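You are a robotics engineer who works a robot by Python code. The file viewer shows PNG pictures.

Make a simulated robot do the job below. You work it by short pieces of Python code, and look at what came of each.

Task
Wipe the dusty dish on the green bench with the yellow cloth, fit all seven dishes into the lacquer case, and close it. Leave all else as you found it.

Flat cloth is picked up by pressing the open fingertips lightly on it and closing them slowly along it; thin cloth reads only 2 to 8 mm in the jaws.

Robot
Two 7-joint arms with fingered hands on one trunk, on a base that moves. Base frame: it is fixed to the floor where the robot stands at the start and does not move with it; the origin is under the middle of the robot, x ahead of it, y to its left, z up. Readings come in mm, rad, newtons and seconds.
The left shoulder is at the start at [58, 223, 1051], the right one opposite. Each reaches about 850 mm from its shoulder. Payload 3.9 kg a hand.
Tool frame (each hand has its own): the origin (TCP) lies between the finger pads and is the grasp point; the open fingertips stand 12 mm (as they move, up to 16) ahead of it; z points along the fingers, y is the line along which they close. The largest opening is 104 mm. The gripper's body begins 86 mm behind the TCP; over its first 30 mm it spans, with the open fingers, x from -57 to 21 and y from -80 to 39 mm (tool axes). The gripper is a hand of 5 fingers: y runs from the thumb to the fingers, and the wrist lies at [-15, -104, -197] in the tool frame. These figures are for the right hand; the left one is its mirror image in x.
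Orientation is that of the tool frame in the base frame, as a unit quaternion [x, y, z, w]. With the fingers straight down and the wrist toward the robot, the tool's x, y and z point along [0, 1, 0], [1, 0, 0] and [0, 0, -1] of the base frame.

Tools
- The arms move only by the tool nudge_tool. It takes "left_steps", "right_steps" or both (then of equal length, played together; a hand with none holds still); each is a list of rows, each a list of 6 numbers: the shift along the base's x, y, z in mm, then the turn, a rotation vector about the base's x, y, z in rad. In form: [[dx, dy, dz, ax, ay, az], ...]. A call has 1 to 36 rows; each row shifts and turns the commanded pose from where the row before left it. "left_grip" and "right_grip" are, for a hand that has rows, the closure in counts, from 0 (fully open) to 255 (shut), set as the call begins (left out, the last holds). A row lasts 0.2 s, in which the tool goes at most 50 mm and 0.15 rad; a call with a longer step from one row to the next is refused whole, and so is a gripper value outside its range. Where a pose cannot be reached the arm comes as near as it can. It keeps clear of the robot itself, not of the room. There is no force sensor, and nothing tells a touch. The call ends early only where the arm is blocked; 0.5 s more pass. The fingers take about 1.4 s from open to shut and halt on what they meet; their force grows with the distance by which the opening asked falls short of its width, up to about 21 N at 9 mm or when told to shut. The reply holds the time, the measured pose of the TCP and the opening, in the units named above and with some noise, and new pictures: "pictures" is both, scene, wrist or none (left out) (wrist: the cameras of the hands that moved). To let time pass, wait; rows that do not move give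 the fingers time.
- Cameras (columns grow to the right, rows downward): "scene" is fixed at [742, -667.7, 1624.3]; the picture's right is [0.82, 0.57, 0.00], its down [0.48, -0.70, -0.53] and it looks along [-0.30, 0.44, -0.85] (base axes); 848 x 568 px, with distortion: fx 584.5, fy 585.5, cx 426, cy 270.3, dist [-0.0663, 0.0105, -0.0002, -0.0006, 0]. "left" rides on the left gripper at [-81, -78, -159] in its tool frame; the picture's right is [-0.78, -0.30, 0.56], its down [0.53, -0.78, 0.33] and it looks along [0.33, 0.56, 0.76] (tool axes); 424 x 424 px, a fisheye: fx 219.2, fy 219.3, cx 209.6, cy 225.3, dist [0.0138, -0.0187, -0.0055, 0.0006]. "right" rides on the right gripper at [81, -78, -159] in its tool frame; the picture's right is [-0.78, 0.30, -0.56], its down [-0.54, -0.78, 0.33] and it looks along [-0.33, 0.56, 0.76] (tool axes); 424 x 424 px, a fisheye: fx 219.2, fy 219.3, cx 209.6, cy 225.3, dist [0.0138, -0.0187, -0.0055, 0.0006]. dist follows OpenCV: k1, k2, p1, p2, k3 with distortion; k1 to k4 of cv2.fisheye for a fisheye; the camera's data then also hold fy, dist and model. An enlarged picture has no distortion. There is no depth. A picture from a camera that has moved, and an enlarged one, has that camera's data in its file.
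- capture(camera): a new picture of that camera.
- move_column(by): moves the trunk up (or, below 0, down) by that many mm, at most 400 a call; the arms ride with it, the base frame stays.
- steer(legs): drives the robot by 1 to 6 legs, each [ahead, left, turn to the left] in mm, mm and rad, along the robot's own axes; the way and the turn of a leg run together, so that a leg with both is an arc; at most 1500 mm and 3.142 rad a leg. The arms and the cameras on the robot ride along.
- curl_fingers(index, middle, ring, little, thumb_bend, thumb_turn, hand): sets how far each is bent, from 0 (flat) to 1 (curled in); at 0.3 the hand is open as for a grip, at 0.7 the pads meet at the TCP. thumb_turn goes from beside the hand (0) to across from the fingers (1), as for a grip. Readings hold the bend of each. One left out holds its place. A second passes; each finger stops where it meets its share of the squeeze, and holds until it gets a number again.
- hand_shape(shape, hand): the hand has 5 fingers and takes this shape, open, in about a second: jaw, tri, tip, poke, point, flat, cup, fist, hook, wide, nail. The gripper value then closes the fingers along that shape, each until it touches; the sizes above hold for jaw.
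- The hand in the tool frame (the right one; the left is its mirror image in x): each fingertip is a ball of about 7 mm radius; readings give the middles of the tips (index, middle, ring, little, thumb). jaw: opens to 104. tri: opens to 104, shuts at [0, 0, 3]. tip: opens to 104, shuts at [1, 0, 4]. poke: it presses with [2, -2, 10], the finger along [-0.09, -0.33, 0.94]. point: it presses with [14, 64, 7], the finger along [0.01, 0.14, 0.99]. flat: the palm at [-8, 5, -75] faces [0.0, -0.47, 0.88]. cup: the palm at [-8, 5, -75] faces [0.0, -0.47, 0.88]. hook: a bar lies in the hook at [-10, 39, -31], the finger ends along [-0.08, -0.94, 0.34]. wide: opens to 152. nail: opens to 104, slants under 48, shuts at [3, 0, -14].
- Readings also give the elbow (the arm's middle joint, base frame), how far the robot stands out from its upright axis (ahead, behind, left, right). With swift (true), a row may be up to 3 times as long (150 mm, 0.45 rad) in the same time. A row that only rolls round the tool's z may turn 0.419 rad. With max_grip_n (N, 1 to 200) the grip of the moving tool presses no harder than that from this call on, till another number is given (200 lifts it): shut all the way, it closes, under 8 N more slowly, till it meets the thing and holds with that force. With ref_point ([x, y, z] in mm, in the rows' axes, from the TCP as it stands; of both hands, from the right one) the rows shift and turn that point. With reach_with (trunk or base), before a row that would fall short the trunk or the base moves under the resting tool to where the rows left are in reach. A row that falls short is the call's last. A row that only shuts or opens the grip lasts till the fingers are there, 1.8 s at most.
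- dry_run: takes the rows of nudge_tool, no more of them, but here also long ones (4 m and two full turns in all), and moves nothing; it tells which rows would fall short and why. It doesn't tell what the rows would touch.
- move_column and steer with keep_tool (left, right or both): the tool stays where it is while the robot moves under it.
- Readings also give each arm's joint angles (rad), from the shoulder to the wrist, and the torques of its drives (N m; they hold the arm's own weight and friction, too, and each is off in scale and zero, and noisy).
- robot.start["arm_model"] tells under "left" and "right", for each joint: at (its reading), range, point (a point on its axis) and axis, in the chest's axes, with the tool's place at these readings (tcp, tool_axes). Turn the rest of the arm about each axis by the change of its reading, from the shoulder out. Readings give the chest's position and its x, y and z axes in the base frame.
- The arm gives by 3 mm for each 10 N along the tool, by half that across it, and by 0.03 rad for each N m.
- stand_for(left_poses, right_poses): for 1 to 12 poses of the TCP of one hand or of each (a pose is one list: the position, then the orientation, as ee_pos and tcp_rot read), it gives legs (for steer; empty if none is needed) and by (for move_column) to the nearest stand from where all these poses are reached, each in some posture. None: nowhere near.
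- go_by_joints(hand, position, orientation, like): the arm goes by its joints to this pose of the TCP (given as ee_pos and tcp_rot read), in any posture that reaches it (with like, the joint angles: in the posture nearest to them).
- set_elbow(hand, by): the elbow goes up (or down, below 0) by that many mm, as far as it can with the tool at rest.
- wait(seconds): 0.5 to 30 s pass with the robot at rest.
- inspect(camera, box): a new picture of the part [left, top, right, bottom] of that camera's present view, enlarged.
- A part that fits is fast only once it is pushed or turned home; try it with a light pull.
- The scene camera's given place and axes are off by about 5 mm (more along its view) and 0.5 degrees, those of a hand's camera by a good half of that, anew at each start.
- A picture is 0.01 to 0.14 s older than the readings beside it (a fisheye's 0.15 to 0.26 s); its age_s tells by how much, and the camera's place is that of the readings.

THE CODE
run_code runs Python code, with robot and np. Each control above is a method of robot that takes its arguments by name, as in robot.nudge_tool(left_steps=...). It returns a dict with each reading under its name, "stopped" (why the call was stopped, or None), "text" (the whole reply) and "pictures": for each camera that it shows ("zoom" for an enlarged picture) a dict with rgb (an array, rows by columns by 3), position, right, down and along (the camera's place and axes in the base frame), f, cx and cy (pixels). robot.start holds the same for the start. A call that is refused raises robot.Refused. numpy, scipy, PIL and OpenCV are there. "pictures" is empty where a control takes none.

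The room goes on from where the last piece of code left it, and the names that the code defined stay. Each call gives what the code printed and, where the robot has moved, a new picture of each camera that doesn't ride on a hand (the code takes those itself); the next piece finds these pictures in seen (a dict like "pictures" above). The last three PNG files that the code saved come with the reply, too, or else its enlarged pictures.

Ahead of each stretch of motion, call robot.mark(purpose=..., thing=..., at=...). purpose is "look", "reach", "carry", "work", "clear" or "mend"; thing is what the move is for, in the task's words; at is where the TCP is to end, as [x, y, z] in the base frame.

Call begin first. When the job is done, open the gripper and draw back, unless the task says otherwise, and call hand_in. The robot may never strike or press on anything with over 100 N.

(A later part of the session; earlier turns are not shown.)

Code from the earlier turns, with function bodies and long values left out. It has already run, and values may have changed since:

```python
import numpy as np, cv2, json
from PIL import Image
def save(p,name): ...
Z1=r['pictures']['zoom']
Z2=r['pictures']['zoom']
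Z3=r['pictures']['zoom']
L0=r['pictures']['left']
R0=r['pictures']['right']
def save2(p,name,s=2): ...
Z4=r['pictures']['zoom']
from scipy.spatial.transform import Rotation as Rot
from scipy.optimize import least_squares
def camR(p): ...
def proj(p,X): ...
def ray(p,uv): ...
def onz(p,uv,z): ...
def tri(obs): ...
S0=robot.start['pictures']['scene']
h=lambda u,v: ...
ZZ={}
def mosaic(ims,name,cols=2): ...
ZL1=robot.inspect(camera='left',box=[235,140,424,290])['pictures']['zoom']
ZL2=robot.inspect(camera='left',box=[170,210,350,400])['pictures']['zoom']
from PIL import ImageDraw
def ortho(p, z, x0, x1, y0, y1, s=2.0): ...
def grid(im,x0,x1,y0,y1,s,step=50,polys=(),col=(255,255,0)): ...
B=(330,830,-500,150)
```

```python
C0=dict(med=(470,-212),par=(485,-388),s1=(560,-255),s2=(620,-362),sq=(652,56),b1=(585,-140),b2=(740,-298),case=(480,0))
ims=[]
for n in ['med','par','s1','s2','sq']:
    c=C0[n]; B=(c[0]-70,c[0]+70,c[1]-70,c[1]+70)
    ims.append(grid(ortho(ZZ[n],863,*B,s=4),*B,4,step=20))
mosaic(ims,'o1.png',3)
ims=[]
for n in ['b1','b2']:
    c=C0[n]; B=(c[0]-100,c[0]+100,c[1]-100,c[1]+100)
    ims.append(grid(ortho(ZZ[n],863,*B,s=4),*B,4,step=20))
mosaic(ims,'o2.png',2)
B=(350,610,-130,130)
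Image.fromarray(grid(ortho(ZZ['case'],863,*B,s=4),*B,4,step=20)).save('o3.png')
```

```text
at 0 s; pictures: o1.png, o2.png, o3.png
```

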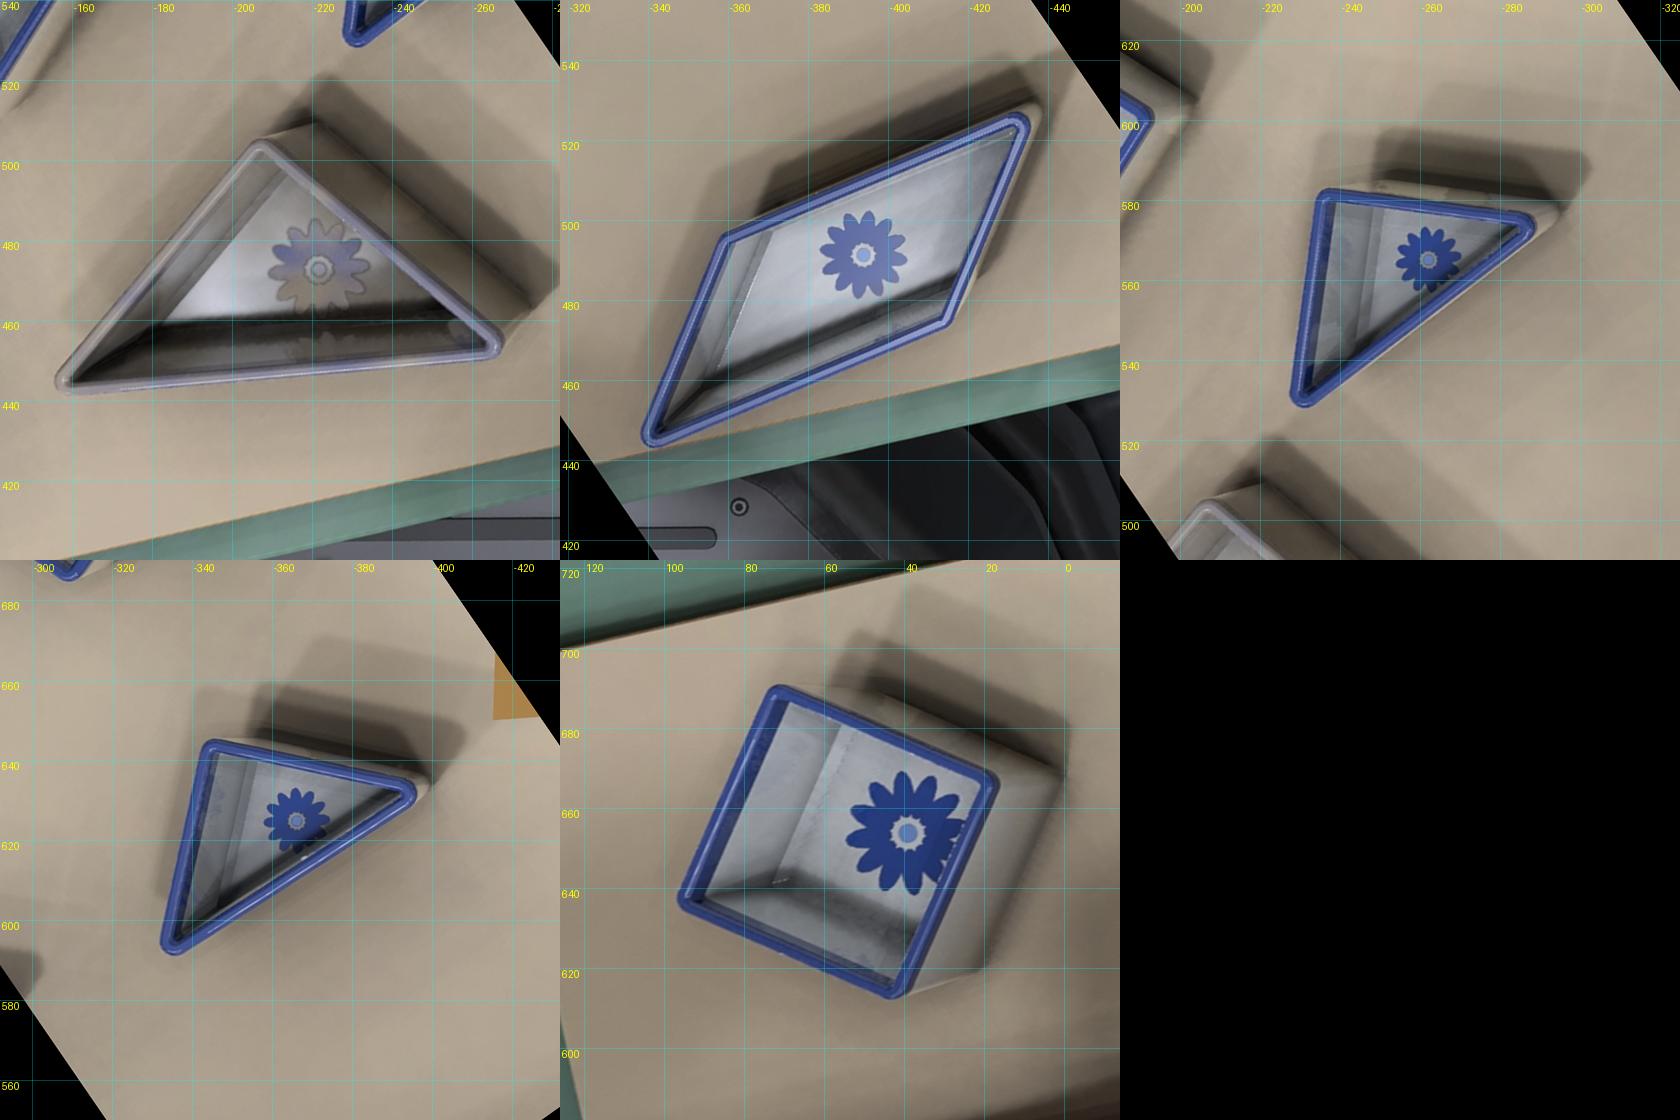

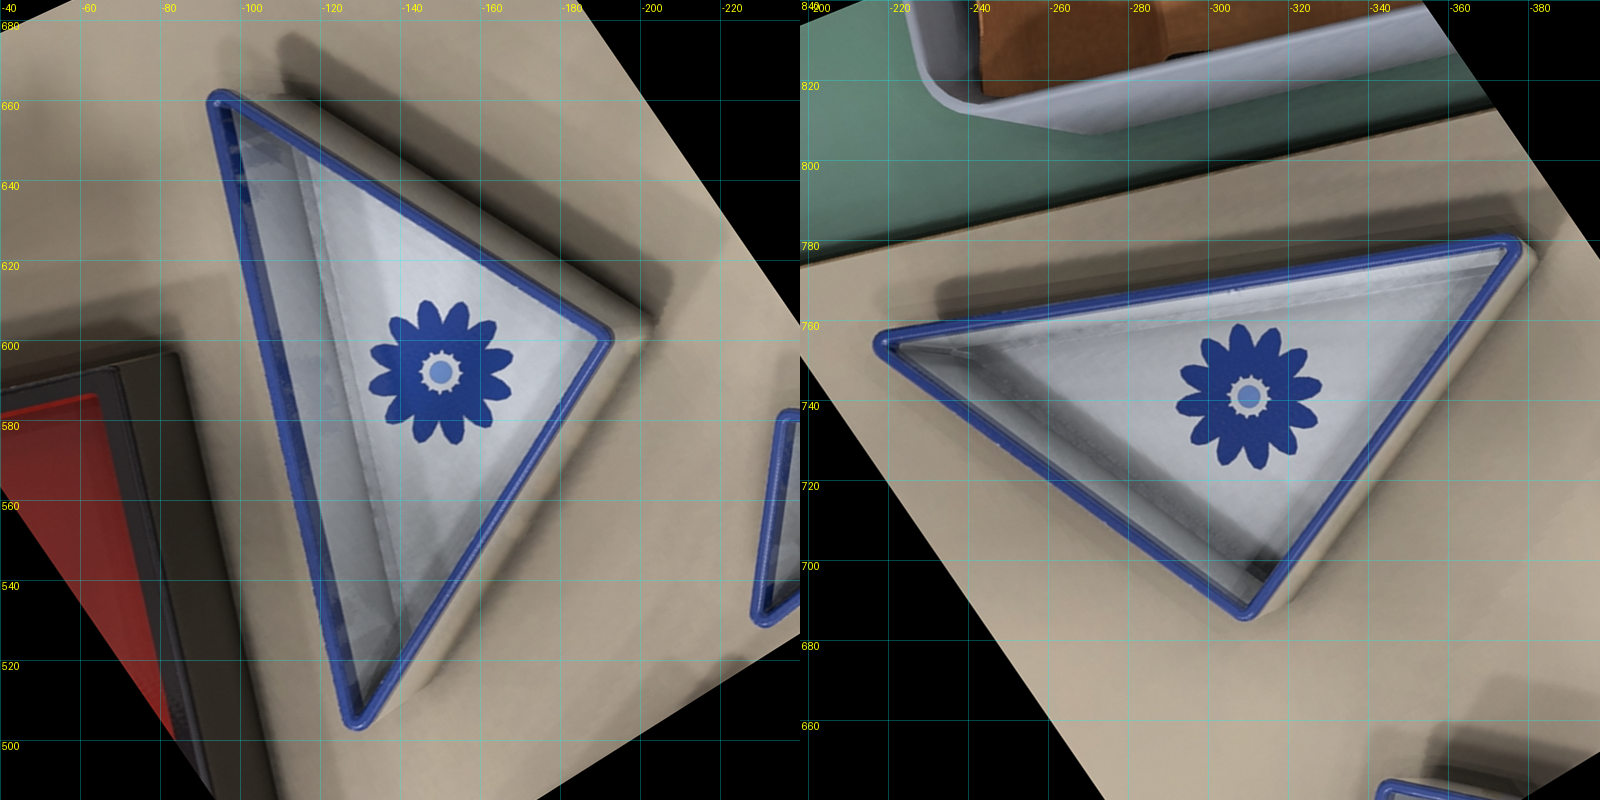

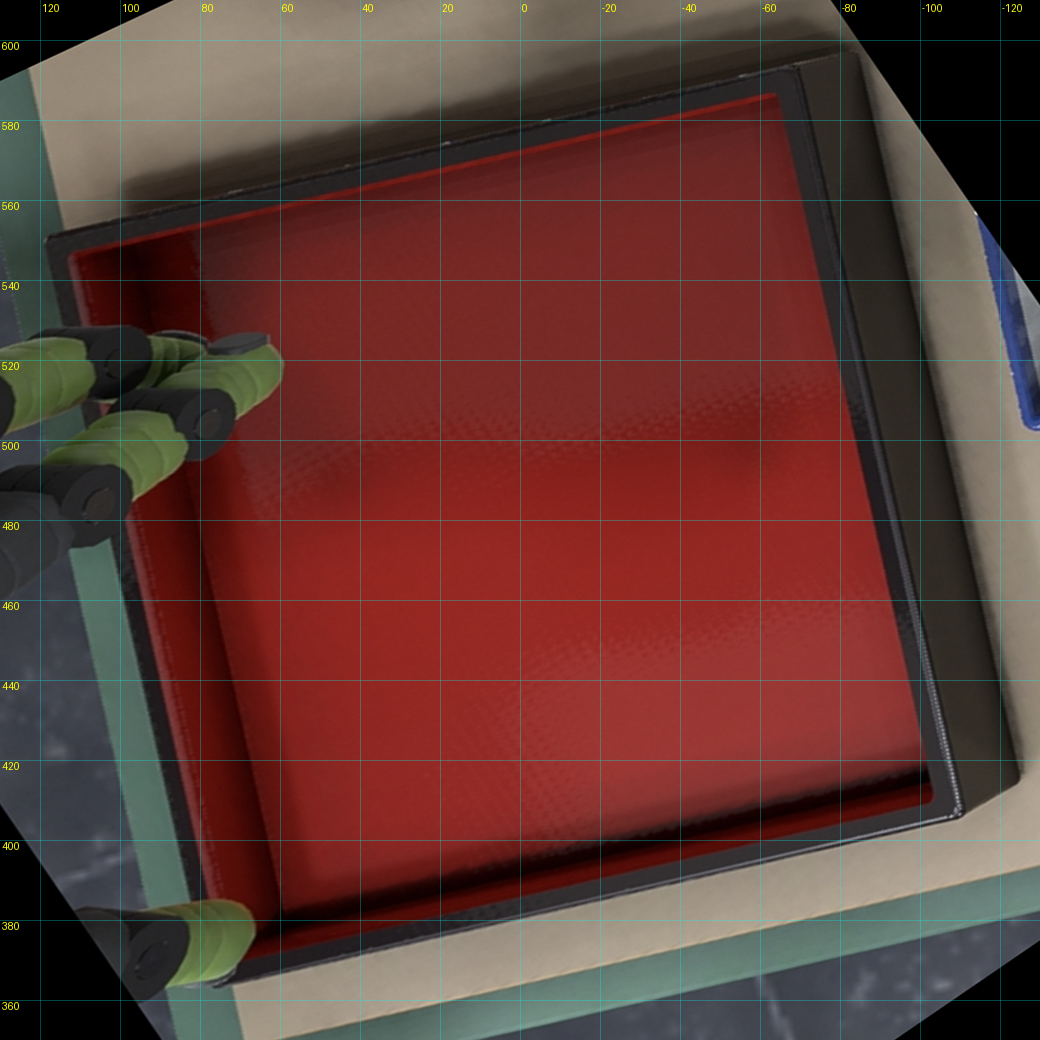

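```python
from scipy.ndimage import map_coordinates
def blue(p):
    a=np.asarray(p['rgb']).astype(float); return (a[...,2]-a[...,0])/(a.sum(2)/3+20)
def samp(img,p,P):
    uv=proj(p,P); return map_coordinates(img,[uv[:,1],uv[:,0]],order=1,mode='constant',cval=np.nan)
def px2(n,pts,half):
    c=C0[n]; return np.array([[c[0]+half-v/4,c[1]+half-u/4] for u,v in pts])
init=dict(med=px2('med',[(64,383),(492,346),(261,149)],70),par=px2('par',[(92,436),(386,320),(460,123),(167,241)],70),
 s1=px2('s1',[(184,396),(404,225),(206,197)],70),s2=px2('s2',[(172,384),(406,232),(211,187)],70),sq=px2('sq',[(127,340),(336,429),(430,220),(218,134)],70),
 b1=px2('b1',[(219,100),(356,720),(606,338)],100),b2=px2('b2',[(84,344),(445,611),(712,245)],100))
def edgefit(p,V,z,img=None,w=4.5):
    img=blue(p) if img is None else img
    lines=[];W=[]
    for i in range(len(V)):
        a,b=V[i],V[(i+1)%len(V)]; L=np.linalg.norm(b-a); t=(b-a)/L; n=np.array([t[1],-t[0]])
        if n@(a-V.mean(0))<0: n=-n
        ss=np.arange(8,L-8,1.0); oo=np.arange(-w,w+.01,.1)
        P=a+ss[:,None,None]*t+oo[None,:,None]*n
        I=samp(img,p,np.c_[P.reshape(-1,2),np.full(P.shape[0]*P.shape[1],z)]).reshape(len(ss),-1)
        out=[];inn=[]
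        for r in I:
            k=np.argmax(r); lo=r[-5:].mean(); th=(r[k]+lo)/2
            j=k
            while j<len(r)-1 and r[j]>th: j+=1
            out.append(oo[j]); lo=r[:5].mean(); th=(r[k]+lo)/2; j=k
            while j>0 and r[j]>th: j-=1
            inn.append(oo[j])
        c=np.polyfit(ss,out,1); W.append(round(float(np.median(np.array(out)-inn)),1))
        lines.append((a+n*c[1], t+n*c[0]))
    out=[]
    for i in range(len(V)):
        (a,t),(b,u)=lines[i-1],lines[i]; s=np.linalg.solve(np.c_[t,-u],b-a); out.append(a+s[0]*t)
    return np.array(out),W
OUT={}
for n in init:
    V,W=edgefit(ZZ[n],init[n],863.); OUT[n]=V
    print(n,V.tolist().__repr__()[:0],V.ravel(),'sides',np.linalg.norm(np.roll(V,-1,0)-V,axis=1),'wall',W)
ZC=robot.inspect(camera='scene',box=[305,405,455,555])['pictures']['zoom']; save(ZC,'c1.png')
ZR=robot.inspect(camera='right',box=[190,130,300,250])['pictures']['zoom']; save2(ZR,'c2.png')
ZM=robot.inspect(camera='left',box=[340,205,420,285])['pictures']['zoom']; save2(ZM,'c3.png')
```

```text
med  [ 440.  -151.1  450.6 -273.8  506.4 -206.8] sides [123.2  87.2  86.7] wall [3.5, 3.5, 4.3]
par  [ 439.5 -334.8  473.  -414.7  529.2 -437.2  496.5 -358.2] sides [86.7 60.5 85.5 61.6] wall [3.3, 1.4, 3.1, 3.5]
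s1  [ 521.2 -226.   576.2 -289.2  583.4 -234.3] sides [83.8 55.4 62.8] wall [3.1, 3.1, 3.7]
s2  [ 586.6 -330.   633.5 -401.4  645.9 -342.9] sides [85.4 59.8 60.7] wall [3.0, 3.2, 4.2]
sq  [635.5  98.  610.5  40.2 668.3  17.9 692.   73. ] sides [63.  62.  60.  61.7] wall [3.1, 3.8, 3.0, 2.0]
b1  [ 667.2  -89.6  495.9 -127.5  601.2 -194.4] sides [175.4 124.8 123.9] wall [4.6, 3.2, 3.2]
b2  [ 756.1 -210.4  683.1 -310.1  783.2 -383.5] sides [123.6 124.2 175.2] wall [3.2, 3.2, 3.4]
at 0 s; pictures: c1.png, c2.png, c3.png
```

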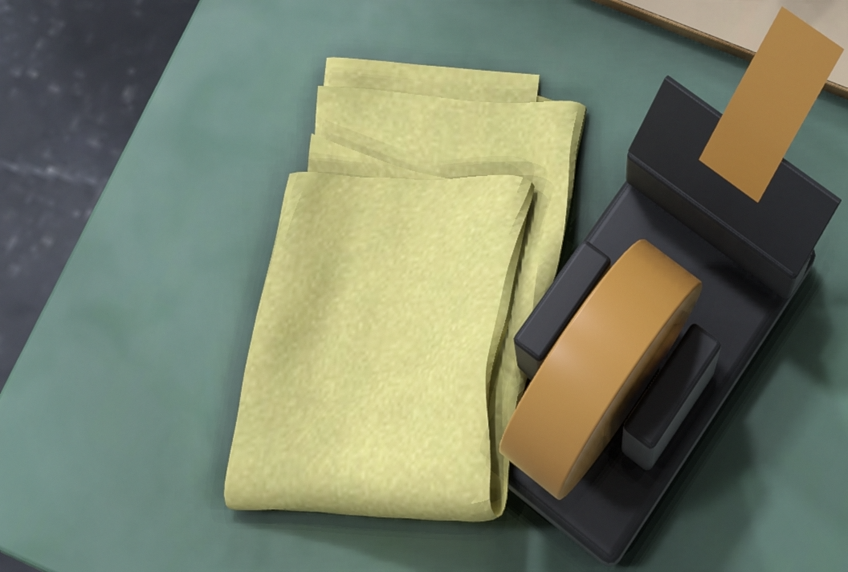

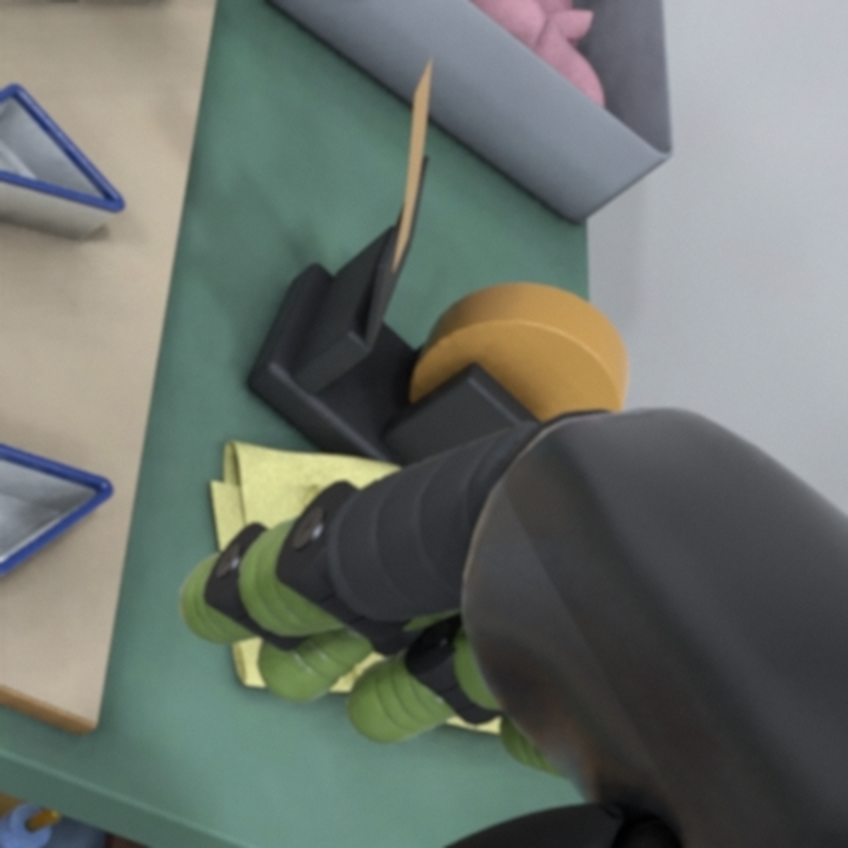

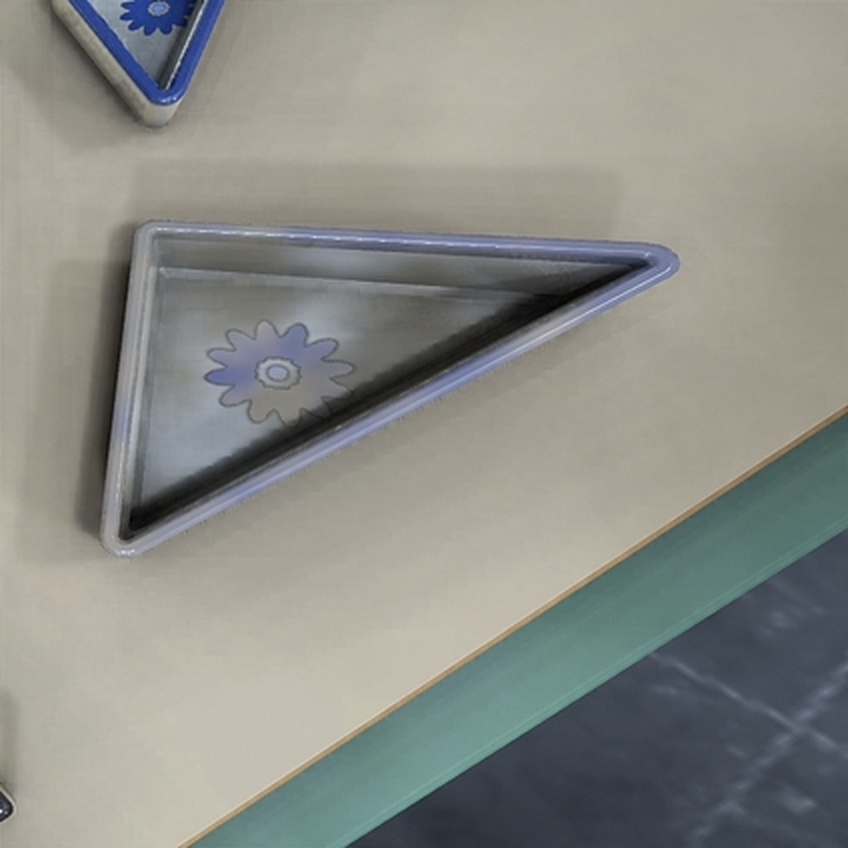

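```python
ZH1=robot.inspect(camera='scene',box=[420,0,640,160])['pictures']['zoom']; save(ZH1,'h1.png')
ZH2=robot.inspect(camera='scene',box=[110,70,380,310])['pictures']['zoom']; save(ZH2,'h2.png')
np.set_printoptions(precision=2,suppress=True,linewidth=160)
AM=robot.start['arm_model']
def fk(hand,q):
    m=AM[hand]; R=np.eye(3); t=np.zeros(3); pts=[];axs=[]
    for i in range(7):
        a=np.array(m['axis'][i]); a=a/np.linalg.norm(a); p=np.array(m['point'][i])
        pts.append(R@p+t); axs.append(R@a)
        Ri=Rot.from_rotvec(a*(q[i]-m['at'][i])).as_matrix()
        t=R@(p-Ri@p)+t; R=R@Ri
    return R@np.array(m['tcp'])+t, R@np.array(m['tool_axes']).T, np.array(pts), np.array(axs)
def Ryaw(deg,tilt=0,roll=0):
    # tool y at azimuth deg, z down; tilt about tool x, roll about tool y (deg)
    R0=np.array([[0,1,0],[1,0,0],[0,0,-1.]]).T
    return Rot.from_euler('z',deg,degrees=True).as_matrix()@R0@Rot.from_euler('x',tilt,degrees=True).as_matrix()@Rot.from_euler('y',roll,degrees=True).as_matrix()
def quat(R): return Rot.from_matrix(R).as_quat().tolist()
def pose(P,R): return list(map(float,P))+quat(R)
for hand,P in [('left',[480,0,855]),('left',[560,-260,855]),('left',[730,-300,855]),('left',[490,-390,855]),('right',[480,0,855]),('right',[490,-390,855]),('right',[730,-300,855])]:
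    out=[]
    for yaw in range(-180,180,30):
        try:
            r=robot.stand_for(**{hand+'_poses':[pose(P,Ryaw(yaw))]})
            out.append((yaw,r.get('legs'),r.get('by')))
        except robot.Refused as e: out.append((yaw,str(e)[:30]))
    print(hand,P,out)
print(r)
```

```text
left [480, 0, 855] [(-180, [[75.0, -75.0, 0.0]], 0.0), (-150, [[0.0, 0.0, -0.262]], 0.0), (-120, [], 0.0), (-90, [], 0.0), (-60, [], 0.0), (-30, [], 0.0), (0, [], 0.0), (30, [], 0.0), (60, [], 0.0), (90, [], -100.0), (120, [[0.0, 0.0, -0.262]], 0.0), (150, [[75.0, -75.0, 0.0]], 0.0)]
left [560, -260, 855] [(-180, [[75.0, -225.0, 0.0], [0.0, 0.0, -0.262]], -100.0), (-150, [[75.0, -150.0, 0.0], [0.0, 0.0, -0.262]], -100.0), (-120, [[75.0, -75.0, 0.0], [0.0, 0.0, -0.262]], -100.0), (-90, [[75.0, -150.0, 0.0]], 0.0), (-60, [[75.0, -75.0, 0.0]], 0.0), (-30, [[75.0, -75.0, 0.0]], 0.0), (0, [[75.0, -75.0, 0.0]], 0.0), (30, [[75.0, -150.0, 0.0]], 0.0), (60, [[75.0, -225.0, 0.0]], 0.0), (90, [[75.0, -300.0, 0.0]], 0.0), (120, [[75.0, -225.0, 0.0], [0.0, 0.0, -0.262]], -100.0), (150, [[75.0, -150.0, 0.0], [0.0, 0.0, -0.524]], -100.0)]
left [730, -300, 855] [(-180, [[150.0, -450.0, 0.0], [0.0, 0.0, -0.524]], -100.0), (-150, [[150.0, -450.0, 0.0], [0.0, 0.0, -0.524]], -100.0), (-120, [[150.0, -450.0, 0.0], [0.0, 0.0, -0.262]], -100.0), (-90, [[75.0, -225.0, 0.0], [0.0, 0.0, -0.524]], -100.0), (-60, [[75.0, -75.0, 0.0], [0.0, 0.0, -0.524]], -100.0), (-30, [[75.0, -225.0, 0.0], [0.0, 0.0, -0.262]], 0.0), (0, [[75.0, -300.0, 0.0]], -100.0), (30, [[75.0, -300.0, 0.0], [0.0, 0.0, -0.262]], 0.0), (60, [[150.0, -450.0, 0.0]], 0.0), (90, [[150.0, -450.0, 0.0]], -100.0), (120, [[150.0, -450.0, 0.0], [0.0, 0.0, -0.262]], -100.0), (150, [[150.0, -450.0, 0.0], [0.0, 0.0, -0.524]], 0.0)]
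left [490, -390, 855] [(-180, [[75.0, -375.0, 0.0]], -100.0), (-150, [[75.0, -300.0, 0.0]], -100.0), (-120, [[75.0, -225.0, 0.0]], -100.0), (-90, [[75.0, -150.0, 0.0]], -100.0), (-60, [[75.0, -150.0, 0.0]], 0.0), (-30, [[75.0, -150.0, 0.0]], 0.0), (0, [[0.0, -225.0, 0.0]], 0.0), (30, [[75.0, -225.0, 0.0]], 0.0), (60, [[75.0, -300.0, 0.0]], 0.0), (90, [[75.0, -375.0, 0.0]], 0.0), (120, [[75.0, -375.0, 0.0]], -100.0), (150, [[75.0, -450.0, 0.0]], 0.0)]
right [480, 0, 855] [(-180, [[0.0, 0.0, 0.262]], -100.0), (-150, [[0.0, 0.0, 0.262]], -100.0), (-120, [[0.0, 75.0, 0.0], [0.0, 0.0, 0.262]], 0.0), (-90, [[0.0, 0.0, 0.262]], 100.0), (-60, [], 100.0), (-30, [], 0.0), (0, [], 0.0), (30, [], 100.0), (60, [], 100.0), (90, [], 100.0), (120, [[0.0, 75.0, 0.0]], 0.0), (150, [[0.0, 0.0, 0.262]], 0.0)]
right [490, -390, 855] [(-180, [[75.0, -75.0, 0.0]], 0.0), (-150, [], -100.0), (-120, [], 0.0), (-90, [], 0.0), (-60, [], 0.0), (-30, [], 0.0), (0, [], 0.0), (30, [], 0.0), (60, [], 0.0), (90, [], -100.0), (120, [[75.0, -75.0, 0.0]], 0.0), (150, [[75.0, -75.0, 0.0]], 0.0)]
right [730, -300, 855] [(-180, [[75.0, -225.0, 0.0], [0.0, 0.0, 1.047]], -100.0), (-150, [[75.0, -150.0, 0.0], [0.0, 0.0, 1.047]], -100.0), (-120, [[75.0, -75.0, 0.0], [0.0, 0.0, 0.524]], -100.0), (-90, [[75.0, -75.0, 0.0], [0.0, 0.0, 0.262]], -100.0), (-60, [[75.0, -75.0, 0.0]], -100.0), (-30, [[75.0, -75.0, 0.0]], 0.0), (0, [[75.0, -75.0, 0.0]], 0.0), (30, [[75.0, -75.0, 0.0]], -100.0), (60, [[75.0, -75.0, 0.0], [0.0, 0.0, 0.262]], -100.0), (90, [[75.0, -150.0, 0.0], [0.0, 0.0, 0.524]], -100.0), (120, [[75.0, -225.0, 0.0], [0.0, 0.0, 1.047]], 0.0), (150, [[150.0, -450.0, 0.0], [0.0, 0.0, 1.047]], 0.0)]
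{'stopped': None, 'text': 'legs: [[150.0, -450.0, 0.0], [0.0, 0.0, 1.047]]\nby: 0.0', 'legs': [[150.0, -450.0, 0.0], [0.0, 0.0, 1.047]], 'by': 0.0, 'pictures': {}}
at 0 s; pictures: scene, h1.png, h2.png
```

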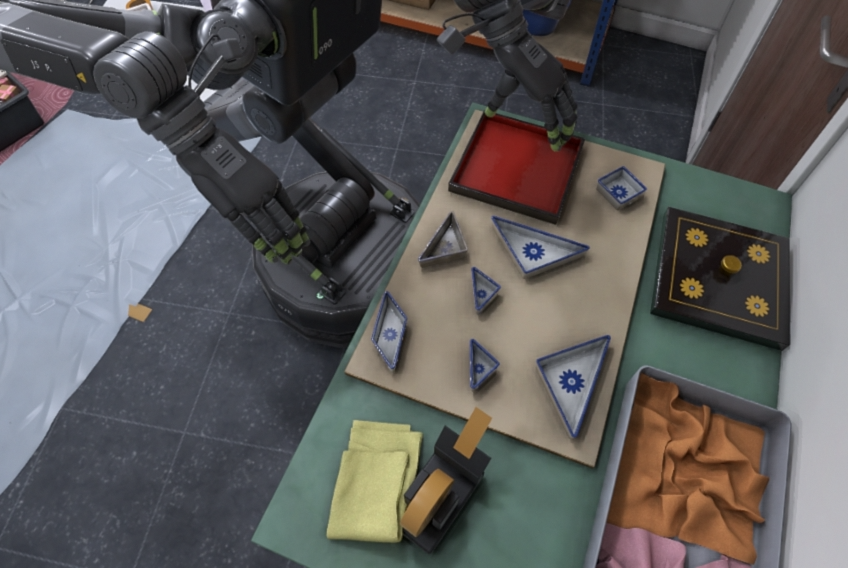

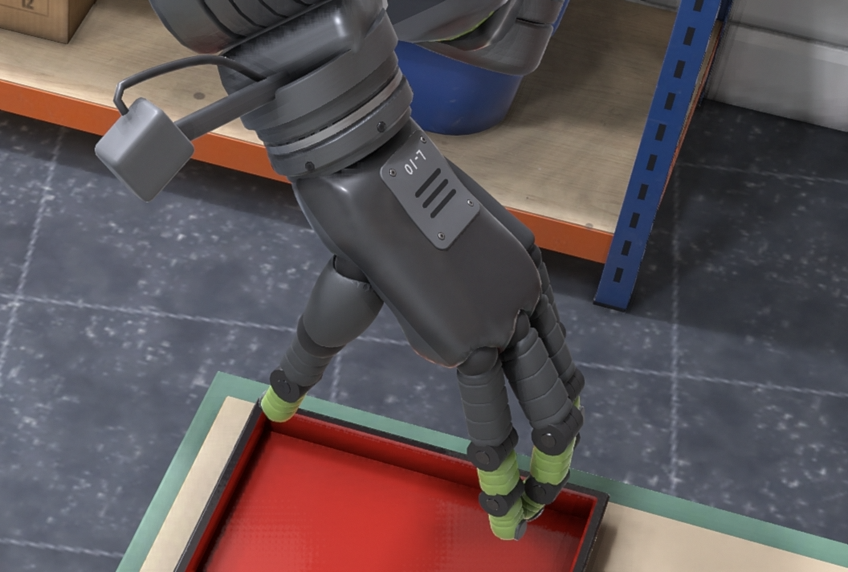

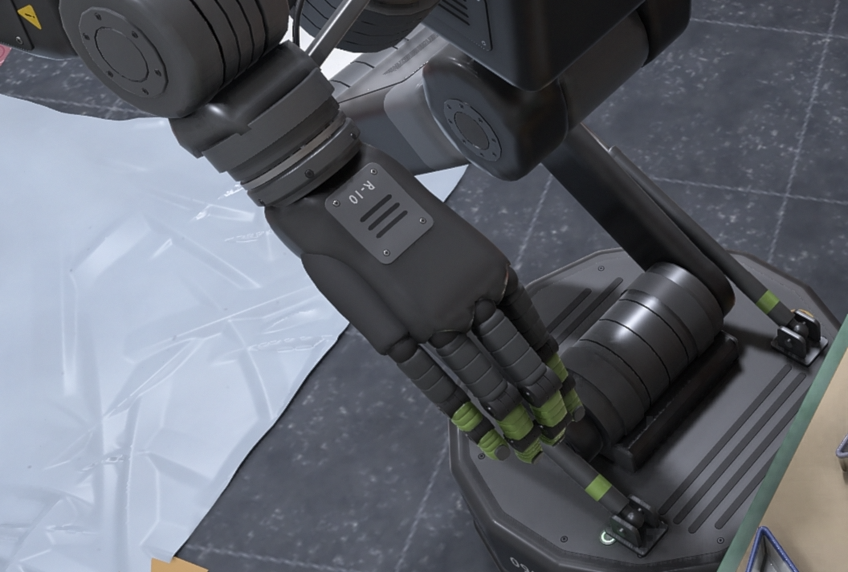

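```python
np.set_printoptions(precision=1,suppress=True,linewidth=160)
def drop(p,uv_top,ztop,uv_bot):
    T=onz(p,uv_top,ztop)[0]; zs=np.arange(ztop-150,ztop+60,.1)
    uv=proj(p,np.c_[np.tile(T[:2],(len(zs),1)),zs]); e=np.linalg.norm(uv-uv_bot,axis=1); k=e.argmin(); return T,round(zs[k],1),round(e[k],1)
print('case outer',drop(ZZ['case'],(102,375),863,(99,413)),drop(ZZ['case'],(613,531),863,(603,567)))
print('case inner',drop(ZZ['case'],(727,166),863,(712,200)))
print('sq',drop(ZZ['sq'],(413,383),863,(395,424)),drop(ZZ['sq'],(278,253),863,(270,301)))
print('b1',drop(ZZ['b1'],(337,438),863,(330,473)))
print('mat thick',drop(ZZ['par'],(152,519),837,(155,533)))
# flower under rim centre
for n,uv in dict(sq=(402,316),b1=(383,311),s1=(403,302),s2=(405,305),med=(436,320),par=(419,299)).items():
    V=OUT[n]
    if len(V)==3:
        L=np.array([np.linalg.norm(V[1]-V[2]),np.linalg.norm(V[0]-V[2]),np.linalg.norm(V[0]-V[1])]); c=(V*L[:,None]).sum(0)/L.sum()
    else: c=V.mean(0)
    for cc in (c,V.mean(0)):
        zs=np.arange(820,863,.1); e=np.linalg.norm(proj(ZZ[n],np.c_[np.tile(cc,(len(zs),1)),zs])-uv,axis=1); print(n,cc,zs[e.argmin()].round(1),e.min().round(1),end=' | ')
    print()
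print('bench edge',onz(S0,[(473,103),(252,539),(345,355)],833))
B=(-400,600,-700,500)
mosaic([grid(ortho(S0,0,*B,s=.6),*B,.6,step=100),grid(ortho(R0,0,*B,s=.6),*B,.6,step=100),grid(ortho(L0,0,*B,s=.6),*B,.6,step=100),grid(ortho(S0,180,*B,s=.6),*B,.6,step=100)],'o1.png',2)
```

```text
case outer (array([ 406.4, -109.9,  863. ]), np.float64(841.5), np.float64(1.1)) (array([592.9, -68.1, 863. ]), np.float64(842.1), np.float64(1.3))
case inner (array([547.1, 113.3, 863. ]), np.float64(843.9), np.float64(4.1))
sq (array([666.9,  17.6, 863. ]), np.float64(843.9), np.float64(0.6)) (array([613.1,  40.4, 863. ]), np.float64(842.6), np.float64(9.6))
b1 (array([ 601.5, -192.6,  863. ]), np.float64(845.6), np.float64(2.5))
mat thick (array([ 464.3, -469.3,  837. ]), np.float64(828.2), np.float64(1.3))
sq [651.6  57.3] 843.3 0.5 | sq [651.6  57.3] 843.3 0.5 | 
b1 [ 589.9 -144.1] 853.6 1.0 | b1 [ 588.1 -137.2] 843.6 0.2 | 
s1 [ 564.1 -249.1] 841.7 16.5 | s1 [ 560.3 -249.8] 840.3 1.9 | 
s2 [ 625.  -356.4] 841.6 15.3 | s2 [ 622.  -358.1] 842.7 1.1 | 
med [ 470.7 -210. ] 846.3 15.9 | med [ 465.7 -210.6] 843.3 0.7 | 
par [ 484.6 -386.2] 841.8 0.6 | par [ 484.6 -386.2] 841.8 0.6 | 
bench edge [[ 319.7  110.5  833. ]
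 [ 506.9 -712.2  833. ]
 [ 446.8 -447.6  833. ]]
at 0 s; pictures: o1.png
```

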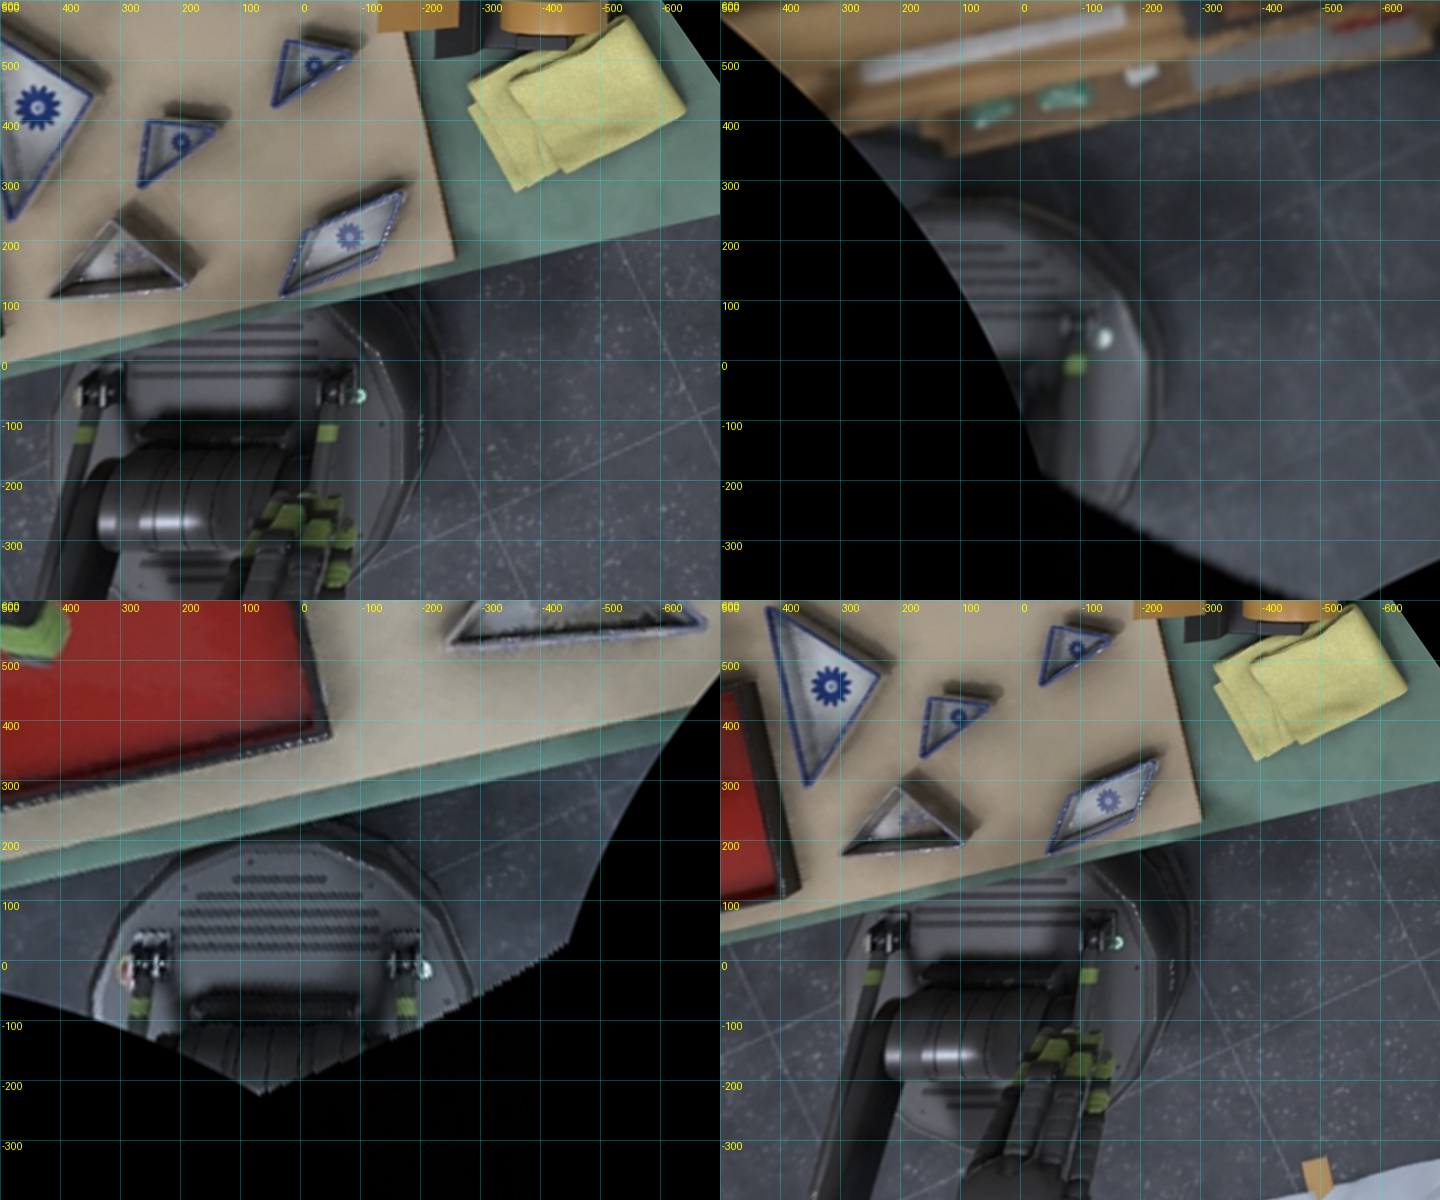

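```python
CH0=np.array(robot.start['chest position']); CA0=np.array(robot.start['chest axes']).T
def chest_for(bx,by,hd,dz=0,dx=0,tilt=None):
    Rz=Rot.from_euler('z',hd,degrees=True).as_matrix()
    A=CA0 if tilt is None else Rot.from_euler('y',tilt).as_matrix()
    return Rz@(CH0+[2.8+dx,0,dz])+[bx,by,0], Rz@A
def ik(hand,P,R,ch,q0,mid=0.0):
    c,A=ch; Pt=A.T@(np.array(P)-c); Rt=A.T@R
    lo,hi=np.array(AM[hand]['range']).T; q=np.clip(np.array(q0,float),lo+.02,hi-.02)
    for it in range(80):
        p,Rc,pts,ax=fk(hand,q)
        e=np.r_[(Pt-p)/300,Rot.from_matrix(Rt@Rc.T).as_rotvec()]
        J=np.r_[np.cross(ax,p-pts).T/300,ax.T]
        Ji=J.T@np.linalg.inv(J@J.T+1e-3*np.eye(6))
        u=(2*q-lo-hi)/(hi-lo); g=-u**5*0.3*(it<65)
        dq=Ji@e+(np.eye(7)-Ji@J)@g
        q=np.clip(q+dq*min(1,.4/np.abs(dq).max()),lo+.02,hi-.02)
    p,Rc,pts,ax=fk(hand,q); err=np.linalg.norm(Pt-p)+300*np.linalg.norm(Rot.from_matrix(Rt@Rc.T).as_rotvec())
    return q,err,np.minimum(q-lo,hi-q).min(),A@pts[3]+c
seeds={'left':[AM['left']['at'],[.8,1.0,-.8,1.6,1,-1,0]],'right':[AM['right']['at'],[.8,1.0,-.8,1.6,1,-1,0]]}
def yawrange(hand,P,ch):
    best=None
    for s in seeds[hand]:
        q,e,m,el=ik(hand,P,Ryaw(0),ch,s)
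        if e<1 and (best is None or m>best[1]): best=(q,m)
    if best is None: return None
    res=[]
    for sg in(-1,1):
        q=best[0]; last=0
        for y in range(15,200,15):
            q,e,m,el=ik(hand,P,Ryaw(sg*y),ch,q)
            if e>1: break
            last=sg*y
        res.append(last)
    return res
pts=dict(case=[478,5,862],med=[466,-210,858],par=[485,-386,858],s2=[630,-358,858],b2=[720,-300,858],b1=[588,-140,858],sq=[652,57,858],cloth=[590,-570,845],lid=[860,0,870])
for cand in [(55,-200,0,0),(55,-200,0,100),(45,-150,12,100),(55,-200,12,100)]:
    ch=chest_for(*cand); print(cand)
    for hand in('left','right'):
        print('  ',hand,{n:yawrange(hand,P,ch) for n,P in pts.items() if not(hand=='left' and n=='cloth')})
```

```text
(55, -200, 0, 0)
   left {'case': [-195, 90], 'med': [-195, 75], 'par': [-150, 15], 's2': [-105, 15], 'b2': [-75, 15], 'b1': [-165, 120], 'sq': [-120, 120], 'lid': None}
   right {'case': [0, 150], 'med': [-75, 195], 'par': [-90, 195], 's2': [-120, 150], 'b2': [-75, 90], 'b1': [-90, 150], 'sq': None, 'cloth': [-150, 135], 'lid': None}
(55, -200, 0, 100)
   left {'case': [-195, 75], 'med': [-195, 60], 'par': [-150, 15], 's2': [-90, 15], 'b2': [-60, 15], 'b1': [-195, 105], 'sq': [-120, 135], 'lid': None}
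   right {'case': [0, 135], 'med': [-60, 195], 'par': [-75, 195], 's2': [-135, 150], 'b2': [-75, 90], 'b1': [-90, 150], 'sq': None, 'cloth': [-150, 180], 'lid': None}
(45, -150, 12, 100)
   left {'case': [-195, 90], 'med': [-165, 45], 'par': None, 's2': None, 'b2': None, 'b1': [-120, 75], 'sq': [-90, 105], 'lid': None}
   right {'case': [-75, 195], 'med': [-60, 195], 'par': [-90, 195], 's2': [-120, 195], 'b2': [-105, 105], 'b1': [-90, 195], 'sq': [-30, 90], 'cloth': [-150, 165], 'lid': None}
(55, -200, 12, 100)
   left {'case': [-195, 90], 'med': [-195, 75], 'par': None, 's2': None, 'b2': None, 'b1': [-135, 105], 'sq': [-90, 105], 'lid': None}
   right {'case': [-45, 195], 'med': [-45, 195], 'par': [-75, 195], 's2': [-105, 195], 'b2': [-105, 105], 'b1': [-90, 195], 'sq': [0, 90], 'cloth': [-135, 180], 'lid': None}
at 0 s; pictures: none, as the robot has not moved
```

```python
np.set_printoptions(precision=4,suppress=True,linewidth=160)
for i in range(4):
    r=robot.capture(camera='left'); p=r['pictures']['left']; print(p['position'],p['along'],p['right'], r.get('left_ee_pos'), r.get('left_tcp_rot'))
print(r.keys())
def zoom(cam,P,margin=6,base=None):
    base=base or robot.capture(camera=cam)['pictures'][cam]
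    uv=proj(base,P); H,W=base['rgb'].shape[:2]
    lo=uv.min(0)-margin; hi=uv.max(0)+margin; c=(lo+hi)/2; hw=(hi-lo)/2
    asp=W/H; hx=max(hw[0],hw[1]*asp,W/12); hy=hx/asp
    box=[max(0,c[0]-hx),max(0,c[1]-hy),min(W,c[0]+hx),min(H,c[1]+hy)]
    if box[2]-box[0]<12 or box[3]-box[1]<12: return None
    z=robot.inspect(camera=cam,box=[int(round(b)) for b in box])['pictures']['zoom']; z['cam']=cam; return z
def P3(V,z): return np.c_[V,np.full(len(V),z)]
VIEWS=[]  # (cam, view id, dish, picture)
for n in OUT: ZZ[n]['cam']='scene'; VIEWS.append(('scene',0,n,ZZ[n]))
ims=[]
for cam,base,names in [('left',L0,['med','s1','s2','b1','b2','sq']),('right',R0,['med','par','s1','s2','b1','b2','sq'])]:
    for n in names:
        z=zoom(cam,P3(OUT[n],863),base=base); VIEWS.append((cam,0,n,z)); ims.append(z['rgb'])
mosaic(ims,'m1.png',5)
```

```text
[ 423.  -125.8 1146.8] [ 0.5548  0.3354 -0.7614] [-0.2959 -0.7757 -0.5574] None None
[ 423.  -125.8 1146.8] [ 0.5548  0.3354 -0.7614] [-0.2959 -0.7757 -0.5574] None None
[ 423.  -125.8 1146.8] [ 0.5548  0.3354 -0.7614] [-0.2959 -0.7757 -0.5574] None None
[ 423.  -125.8 1146.8] [ 0.5548  0.3354 -0.7614] [-0.2959 -0.7757 -0.5574] None None
dict_keys(['stopped', 'text', 'taken', 'pictures'])
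at 0 s; pictures: none, as the robot has not moved
```

```python
np.set_printoptions(precision=2,suppress=True,linewidth=160)
NOM=dict(big=np.array([[-2,0],[2,0],[0,2.]]),medium=np.array([[-1,0],[1,0],[0,1.]])*2**.5,small=np.array([[-1,0],[1,0],[0,1.]]),
         square=np.array([[-1,-1],[1,-1],[1,1],[-1,1.]])*.5**.5,para=np.array([[0,0],[2,0],[3,1],[1,1.]]))
KIND=dict(b1='big',b2='big',med='medium',s1='small',s2='small',sq='square',par='para')
def inset(V,k):
    n=len(V); T=np.roll(V,-1,0)-V; T/=np.linalg.norm(T,axis=1,keepdims=True); N=np.c_[-T[:,1],T[:,0]]
    return np.array([V[i]+k*(N[i]+N[i-1])/(1+N[i]@N[i-1]) for i in range(n)])
G=dict(S=180.,k=2.8,z=863.)
def shape(n,k=None,S=None):
    V=NOM[KIND[n]]; V=(V-V.mean(0))*(S or G['S'])/4
    return inset(V,G['k'] if k is None else k)
def R2(a): return np.array([[np.cos(a),-np.sin(a)],[np.sin(a),np.cos(a)]])
def place(V,ps): return V@R2(ps[2]).T+ps[:2]
def fitpose(n,V):
    M=shape(n,1.0); best=None
    for W in (V,V[::-1]):
        for s in range(len(V)):
            U=np.roll(W,s,0); a=M-M.mean(0); b=U-U.mean(0); th=np.arctan2((a[:,0]*b[:,1]-a[:,1]*b[:,0]).sum(),(a*b).sum())
            ps=np.r_[U.mean(0)-R2(th)@M.mean(0),th]; e=np.abs(place(M,ps)-U).max()
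            if best is None or e<best[0]-1e-6: best=(e,ps)
    return best
POSE={}
for n in OUT: e,POSE[n]=fitpose(n,OUT[n]); print(n,round(e,1),POSE[n][:2],np.degrees(POSE[n][2]).round(1))
CAL={c:np.zeros(6) for c in('scene','left','right')}
def cor(p,cal=None,extra=None):
    cal=CAL[p['cam']] if cal is None else cal
    if extra is not None: cal=cal+extra
    R=camR(p); R2_=Rot.from_rotvec(cal[3:]).as_matrix()@R; q=dict(p)
    q['position']=p['position']+R.T@cal[:3]; q['right'],q['down'],q['along']=R2_; return q
def ridge(p,V3,w=5.,step=3.,end=7.,thr=.25,img=None):
    """measure the middle of the blue band across each edge; returns (edge, fraction, u, v, mm per px)"""
    img=blue(p) if img is None else img; out=[]; H,W=img.shape
    for i in range(len(V3)):
        a,b=V3[i],V3[(i+1)%len(V3)]; L=np.linalg.norm(b-a)
        for s in np.arange(end,L-end+.01,step):
            X=a+(b-a)*s/L; uv=proj(p,[X,X+(b-a)/L]); t=uv[1]-uv[0]; t/=np.linalg.norm(t); nn=np.array([-t[1],t[0]])
            v=X-p['position']; m=np.cross(v,b-a); m/=np.linalg.norm(m); sc=abs((proj(p,X+m)[0]-uv[0])@nn)
            oo=np.arange(-w,w+.01,.1); Q=uv[0]+oo[:,None]*sc*nn
            if Q.min()<1 or Q[:,0].max()>W-2 or Q[:,1].max()>H-2: continue
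            r=np.mean([map_coordinates(img,[Q[:,1]+d*t[1],Q[:,0]+d*t[0]],order=1) for d in(-.7*sc,0,.7*sc)],0)
            k=r.argmax()
            if r[k]<thr or k<3 or k>len(r)-4: continue
            j0=j1=k; t0=(r[k]+max(r[:k].min(),-.1))/2*.9; t1=(r[k]+max(r[k:].min(),-.1))/2*.9
            while j0>0 and r[j0]>t0: j0-=1
            while j1<len(r)-1 and r[j1]>t1: j1+=1
            wd=oo[j1]-oo[j0]
            if j0==0 or j1==len(r)-1 or not 2.4<wd<4.3: continue
            q=uv[0]+(oo[j0]+oo[j1])/2*sc*nn; out.append((i,s/L,q[0],q[1],wd))
    return np.array(out).reshape(-1,5)
def lineres(p,V3,M):
    v=ray(p,M[:,2:4]); i=M[:,0].astype(int); a=V3[i]; b=V3[(i+1)%len(V3)]
    m=np.cross(v,b-a); m/=np.linalg.norm(m,axis=1,keepdims=True); return ((a-p['position'])*m).sum(1)
def bundle(views,iters=3,w0=9,verbose=True,viewsig=(0.25,0.0008)):
    names=sorted({v[2] for v in views}); ids=sorted({(v[0],v[1]) for v in views if v[0]!='scene'})
    EX={i:np.zeros(6) for i in ids}
    for it in range(iters):
        Ms=[ridge(cor(p,extra=EX.get((c,i))),P3(place(shape(n),POSE[n]),G['z']),w=w0 if it==0 else 4.5) for c,i,n,p in views]
        x0=np.r_[G['S'],G['k'],G['z'],np.concatenate([CAL[c] for c in CAL]),np.concatenate([POSE[n] for n in names]),np.concatenate([EX[i] for i in ids])]
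        def f(x,split=False):
            cal={c:x[3+6*j:9+6*j] for j,c in enumerate(CAL)}; ps={n:x[21+3*j:24+3*j] for j,n in enumerate(names)}; o=21+3*len(names)
            ex={i:x[o+6*j:o+6*j+6] for j,i in enumerate(ids)}
            rs=[lineres(cor(p,cal[c],ex.get((c,i))),P3(place(shape(n,x[1],x[0]),ps[n]),x[2]),M) if len(M) else np.zeros(0) for (c,i,n,p),M in zip(views,Ms)]
            if split: return rs,cal,ps,ex
            pri=[cal['scene']/np.r_[3,3,5,[.005]*3],cal['left']/np.r_[2,2,3,[.003]*3],cal['right']/np.r_[2,2,3,[.003]*3]]+[e/np.r_[[viewsig[0]]*3,[viewsig[1]]*3] for e in ex.values()]
            r=np.concatenate(rs); r=np.sign(r)*np.sqrt(2*np.log1p((r/.3)**2))*.3/.7
            return np.r_[r,np.concatenate(pri)]
        s=least_squares(f,x0,x_scale='jac',max_nfev=30); rs,cal,ps,EX=f(s.x,True)
        G.update(S=s.x[0],k=s.x[1],z=s.x[2]); CAL.update(cal); POSE.update(ps)
    if verbose:
        sd=np.sqrt(np.diag(np.linalg.pinv(s.jac.T@s.jac))); print(G,'sd',sd[:3],'pose sd',sd[21:24])
        for c in CAL: print(c,CAL[c][:3],CAL[c][3:]*1000)
        for n in names: print(n,POSE[n][:2],np.degrees(POSE[n][2]).round(1))
        print([(v[0][0],v[1],v[2],len(r),round(float(np.median(np.abs(r))),2) if len(r) else None) for v,r in zip(views,rs)])
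        print({i:(e[:3].round(2).tolist(),(e[3:]*1000).round(1).tolist()) for i,e in EX.items()})
    return Ms
Ms=bundle([v for v in VIEWS if v[2]!='med'])
print(np.median(np.concatenate([m[:,4] for m in Ms])))
```

```text
med 0.5 [ 465.49 -210.6 ] -85.0
par 0.8 [ 484.57 -386.21] -67.3
s1 2.6 [ 560.12 -249.96] -50.7
s2 0.3 [ 621.84 -358.22] -56.9
sq 1.0 [651.58  57.27] -112.9
b1 0.4 [ 588.06 -137.  ] -167.4
b2 0.2 [ 740.98 -301.27] 98.8
{'S': np.float64(179.6618249212339), 'k': np.float64(2.5114533204016616), 'z': np.float64(857.8212347484435)} sd [1.18 0.09 2.64] pose sd [2.03 1.72 0.  ]
scene [-0.78 -0.77  1.59] [ 3.73 -4.32 -2.53]
left [-1.4  -0.22 -1.83] [ 0.22 -0.9  -0.02]
right [-0.02  0.63  3.59] [ 3.04 -1.24  5.11]
b1 [ 591.62 -135.25] -167.5
b2 [ 744.15 -300.13] 98.6
par [ 486.95 -385.58] -67.6
s1 [ 563.46 -250.42] -52.8
s2 [ 624.33 -357.4 ] -57.3
sq [656.08  59.15] -113.4
[('s', 0, 'par', 64, 0.15), ('s', 0, 's1', 43, 0.05), ('s', 0, 's2', 45, 0.09), ('s', 0, 'sq', 38, 0.07), ('s', 0, 'b1', 88, 0.05), ('s', 0, 'b2', 122, 0.1), ('l', 0, 's1', 36, 0.06), ('l', 0, 's2', 34, 0.11), ('l', 0, 'b1', 89, 0.05), ('l', 0, 'b2', 61, 0.04), ('l', 0, 'sq', 21, 0.06), ('r', 0, 'par', 67, 0.12), ('r', 0, 's1', 35, 0.05), ('r', 0, 's2', 40, 0.05), ('r', 0, 'b1', 120, 0.06), ('r', 0, 'b2', 75, 0.08), ('r', 0, 'sq', 42, 0.28)]
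{('left', 0): ([-0.02, -0.0, -0.01], [0.0, -0.1, -0.0]), ('right', 0): ([-0.0, 0.01, 0.02], [0.2, -0.1, 0.4])}
3.1999999999999886
at 0 s; pictures: none, as the robot has not moved
```

```python
np.set_printoptions(precision=1,suppress=True,linewidth=160)
for p,c in[(S0,'scene'),(L0,'left'),(R0,'right'),(ZC,'scene'),(ZR,'right'),(Z3,'scene'),(Z4,'scene'),(Z1,'scene'),(Z2,'scene')]: p['cam']=c
zc,zr,r0,s0=cor(ZC),cor(ZR),cor(R0),cor(S0)
print('floor line right',onz(r0,[h(520,640),h(497,840),h(540,640)],0))
print('cloth c1',tri([(zc,(538,75)),(zr,h(212,482))])); print('cloth c2',tri([(zc,(584,102)),(zr,h(233,442))]))
print('cloth c3',tri([(zc,(327,58)),(zr,h(243,686))]))
print('tape tip',tri([(zc,(843,48)),(zr,h(430,60))]),tri([(zc,(783,8)),(zr,h(416,95))]))
print('blade',tri([(zc,(668,76)),(zr,h(395,235))]),tri([(zc,(840,200)),(zr,h(426,158))]))
print('side plate',tri([(zc,(590,242)),(zr,h(474,368))]))
print('base corner',tri([(zc,(628,181)),(zr,h(252,378))]))
print('mat corner',tri([(cor(ZZ['par']),(152,519)),(zr,h(98,722))]),tri([(cor(ZZ['par']),(155,533)),(zr,h(92,733))]))
print('cloth outline',onz(zc,[(327,58),(538,75),(584,102),(290,173),(530,178),(227,500),(500,515)],840))
B=(480,730,-720,-440)
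Image.fromarray(grid(ortho(zc,840,*B,s=3),*B,3,step=20)).save('o1.png')
```

```text
floor line right [[  648.9 -1514.3     0. ]
 [ -147.7 -1704.1     0. ]
 [  683.5 -1624.7     0. ]]
cloth c1 (array([ 587.5, -477.3,  825.8]), [np.float64(0.1), np.float64(0.1)])
cloth c2 (array([ 607.6, -477.3,  829. ]), [np.float64(0.5), np.float64(0.5)])
cloth c3 (array([ 518.6, -516.5,  826.2]), [np.float64(0.1), np.float64(0.1)])
tape tip (array([ 685.7, -444.1,  945.1]), [np.float64(0.3), np.float64(0.3)]) (array([ 663. , -443.7,  945.4]), [np.float64(0.2), np.float64(0.2)])
blade (array([ 641.6, -471.6,  915. ]), [np.float64(3.3), np.float64(3.3)]) (array([ 707.5, -475. ,  905.8]), [np.float64(0.3), np.float64(0.3)])
side plate (array([ 646.6, -528.6,  894. ]), [np.float64(0.7), np.float64(0.7)])
base corner (array([ 640.2, -483.3,  825.7]), [np.float64(8.2), np.float64(8.2)])
mat corner (array([ 467.1, -468.5,  834.9]), [np.float64(0.3), np.float64(0.3)]) (array([ 467.2, -470. ,  828.3]), [np.float64(0.5), np.float64(0.5)])
cloth outline [[ 522.4 -519.2  840. ]
 [ 590.1 -480.8  840. ]
 [ 609.6 -479.5  840. ]
 [ 537.2 -559.6  840. ]
 [ 609.1 -512.8  840. ]
 [ 586.6 -655.2  840. ]
 [ 664.  -608.1  840. ]]
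at 0 s; pictures: o1.png
```

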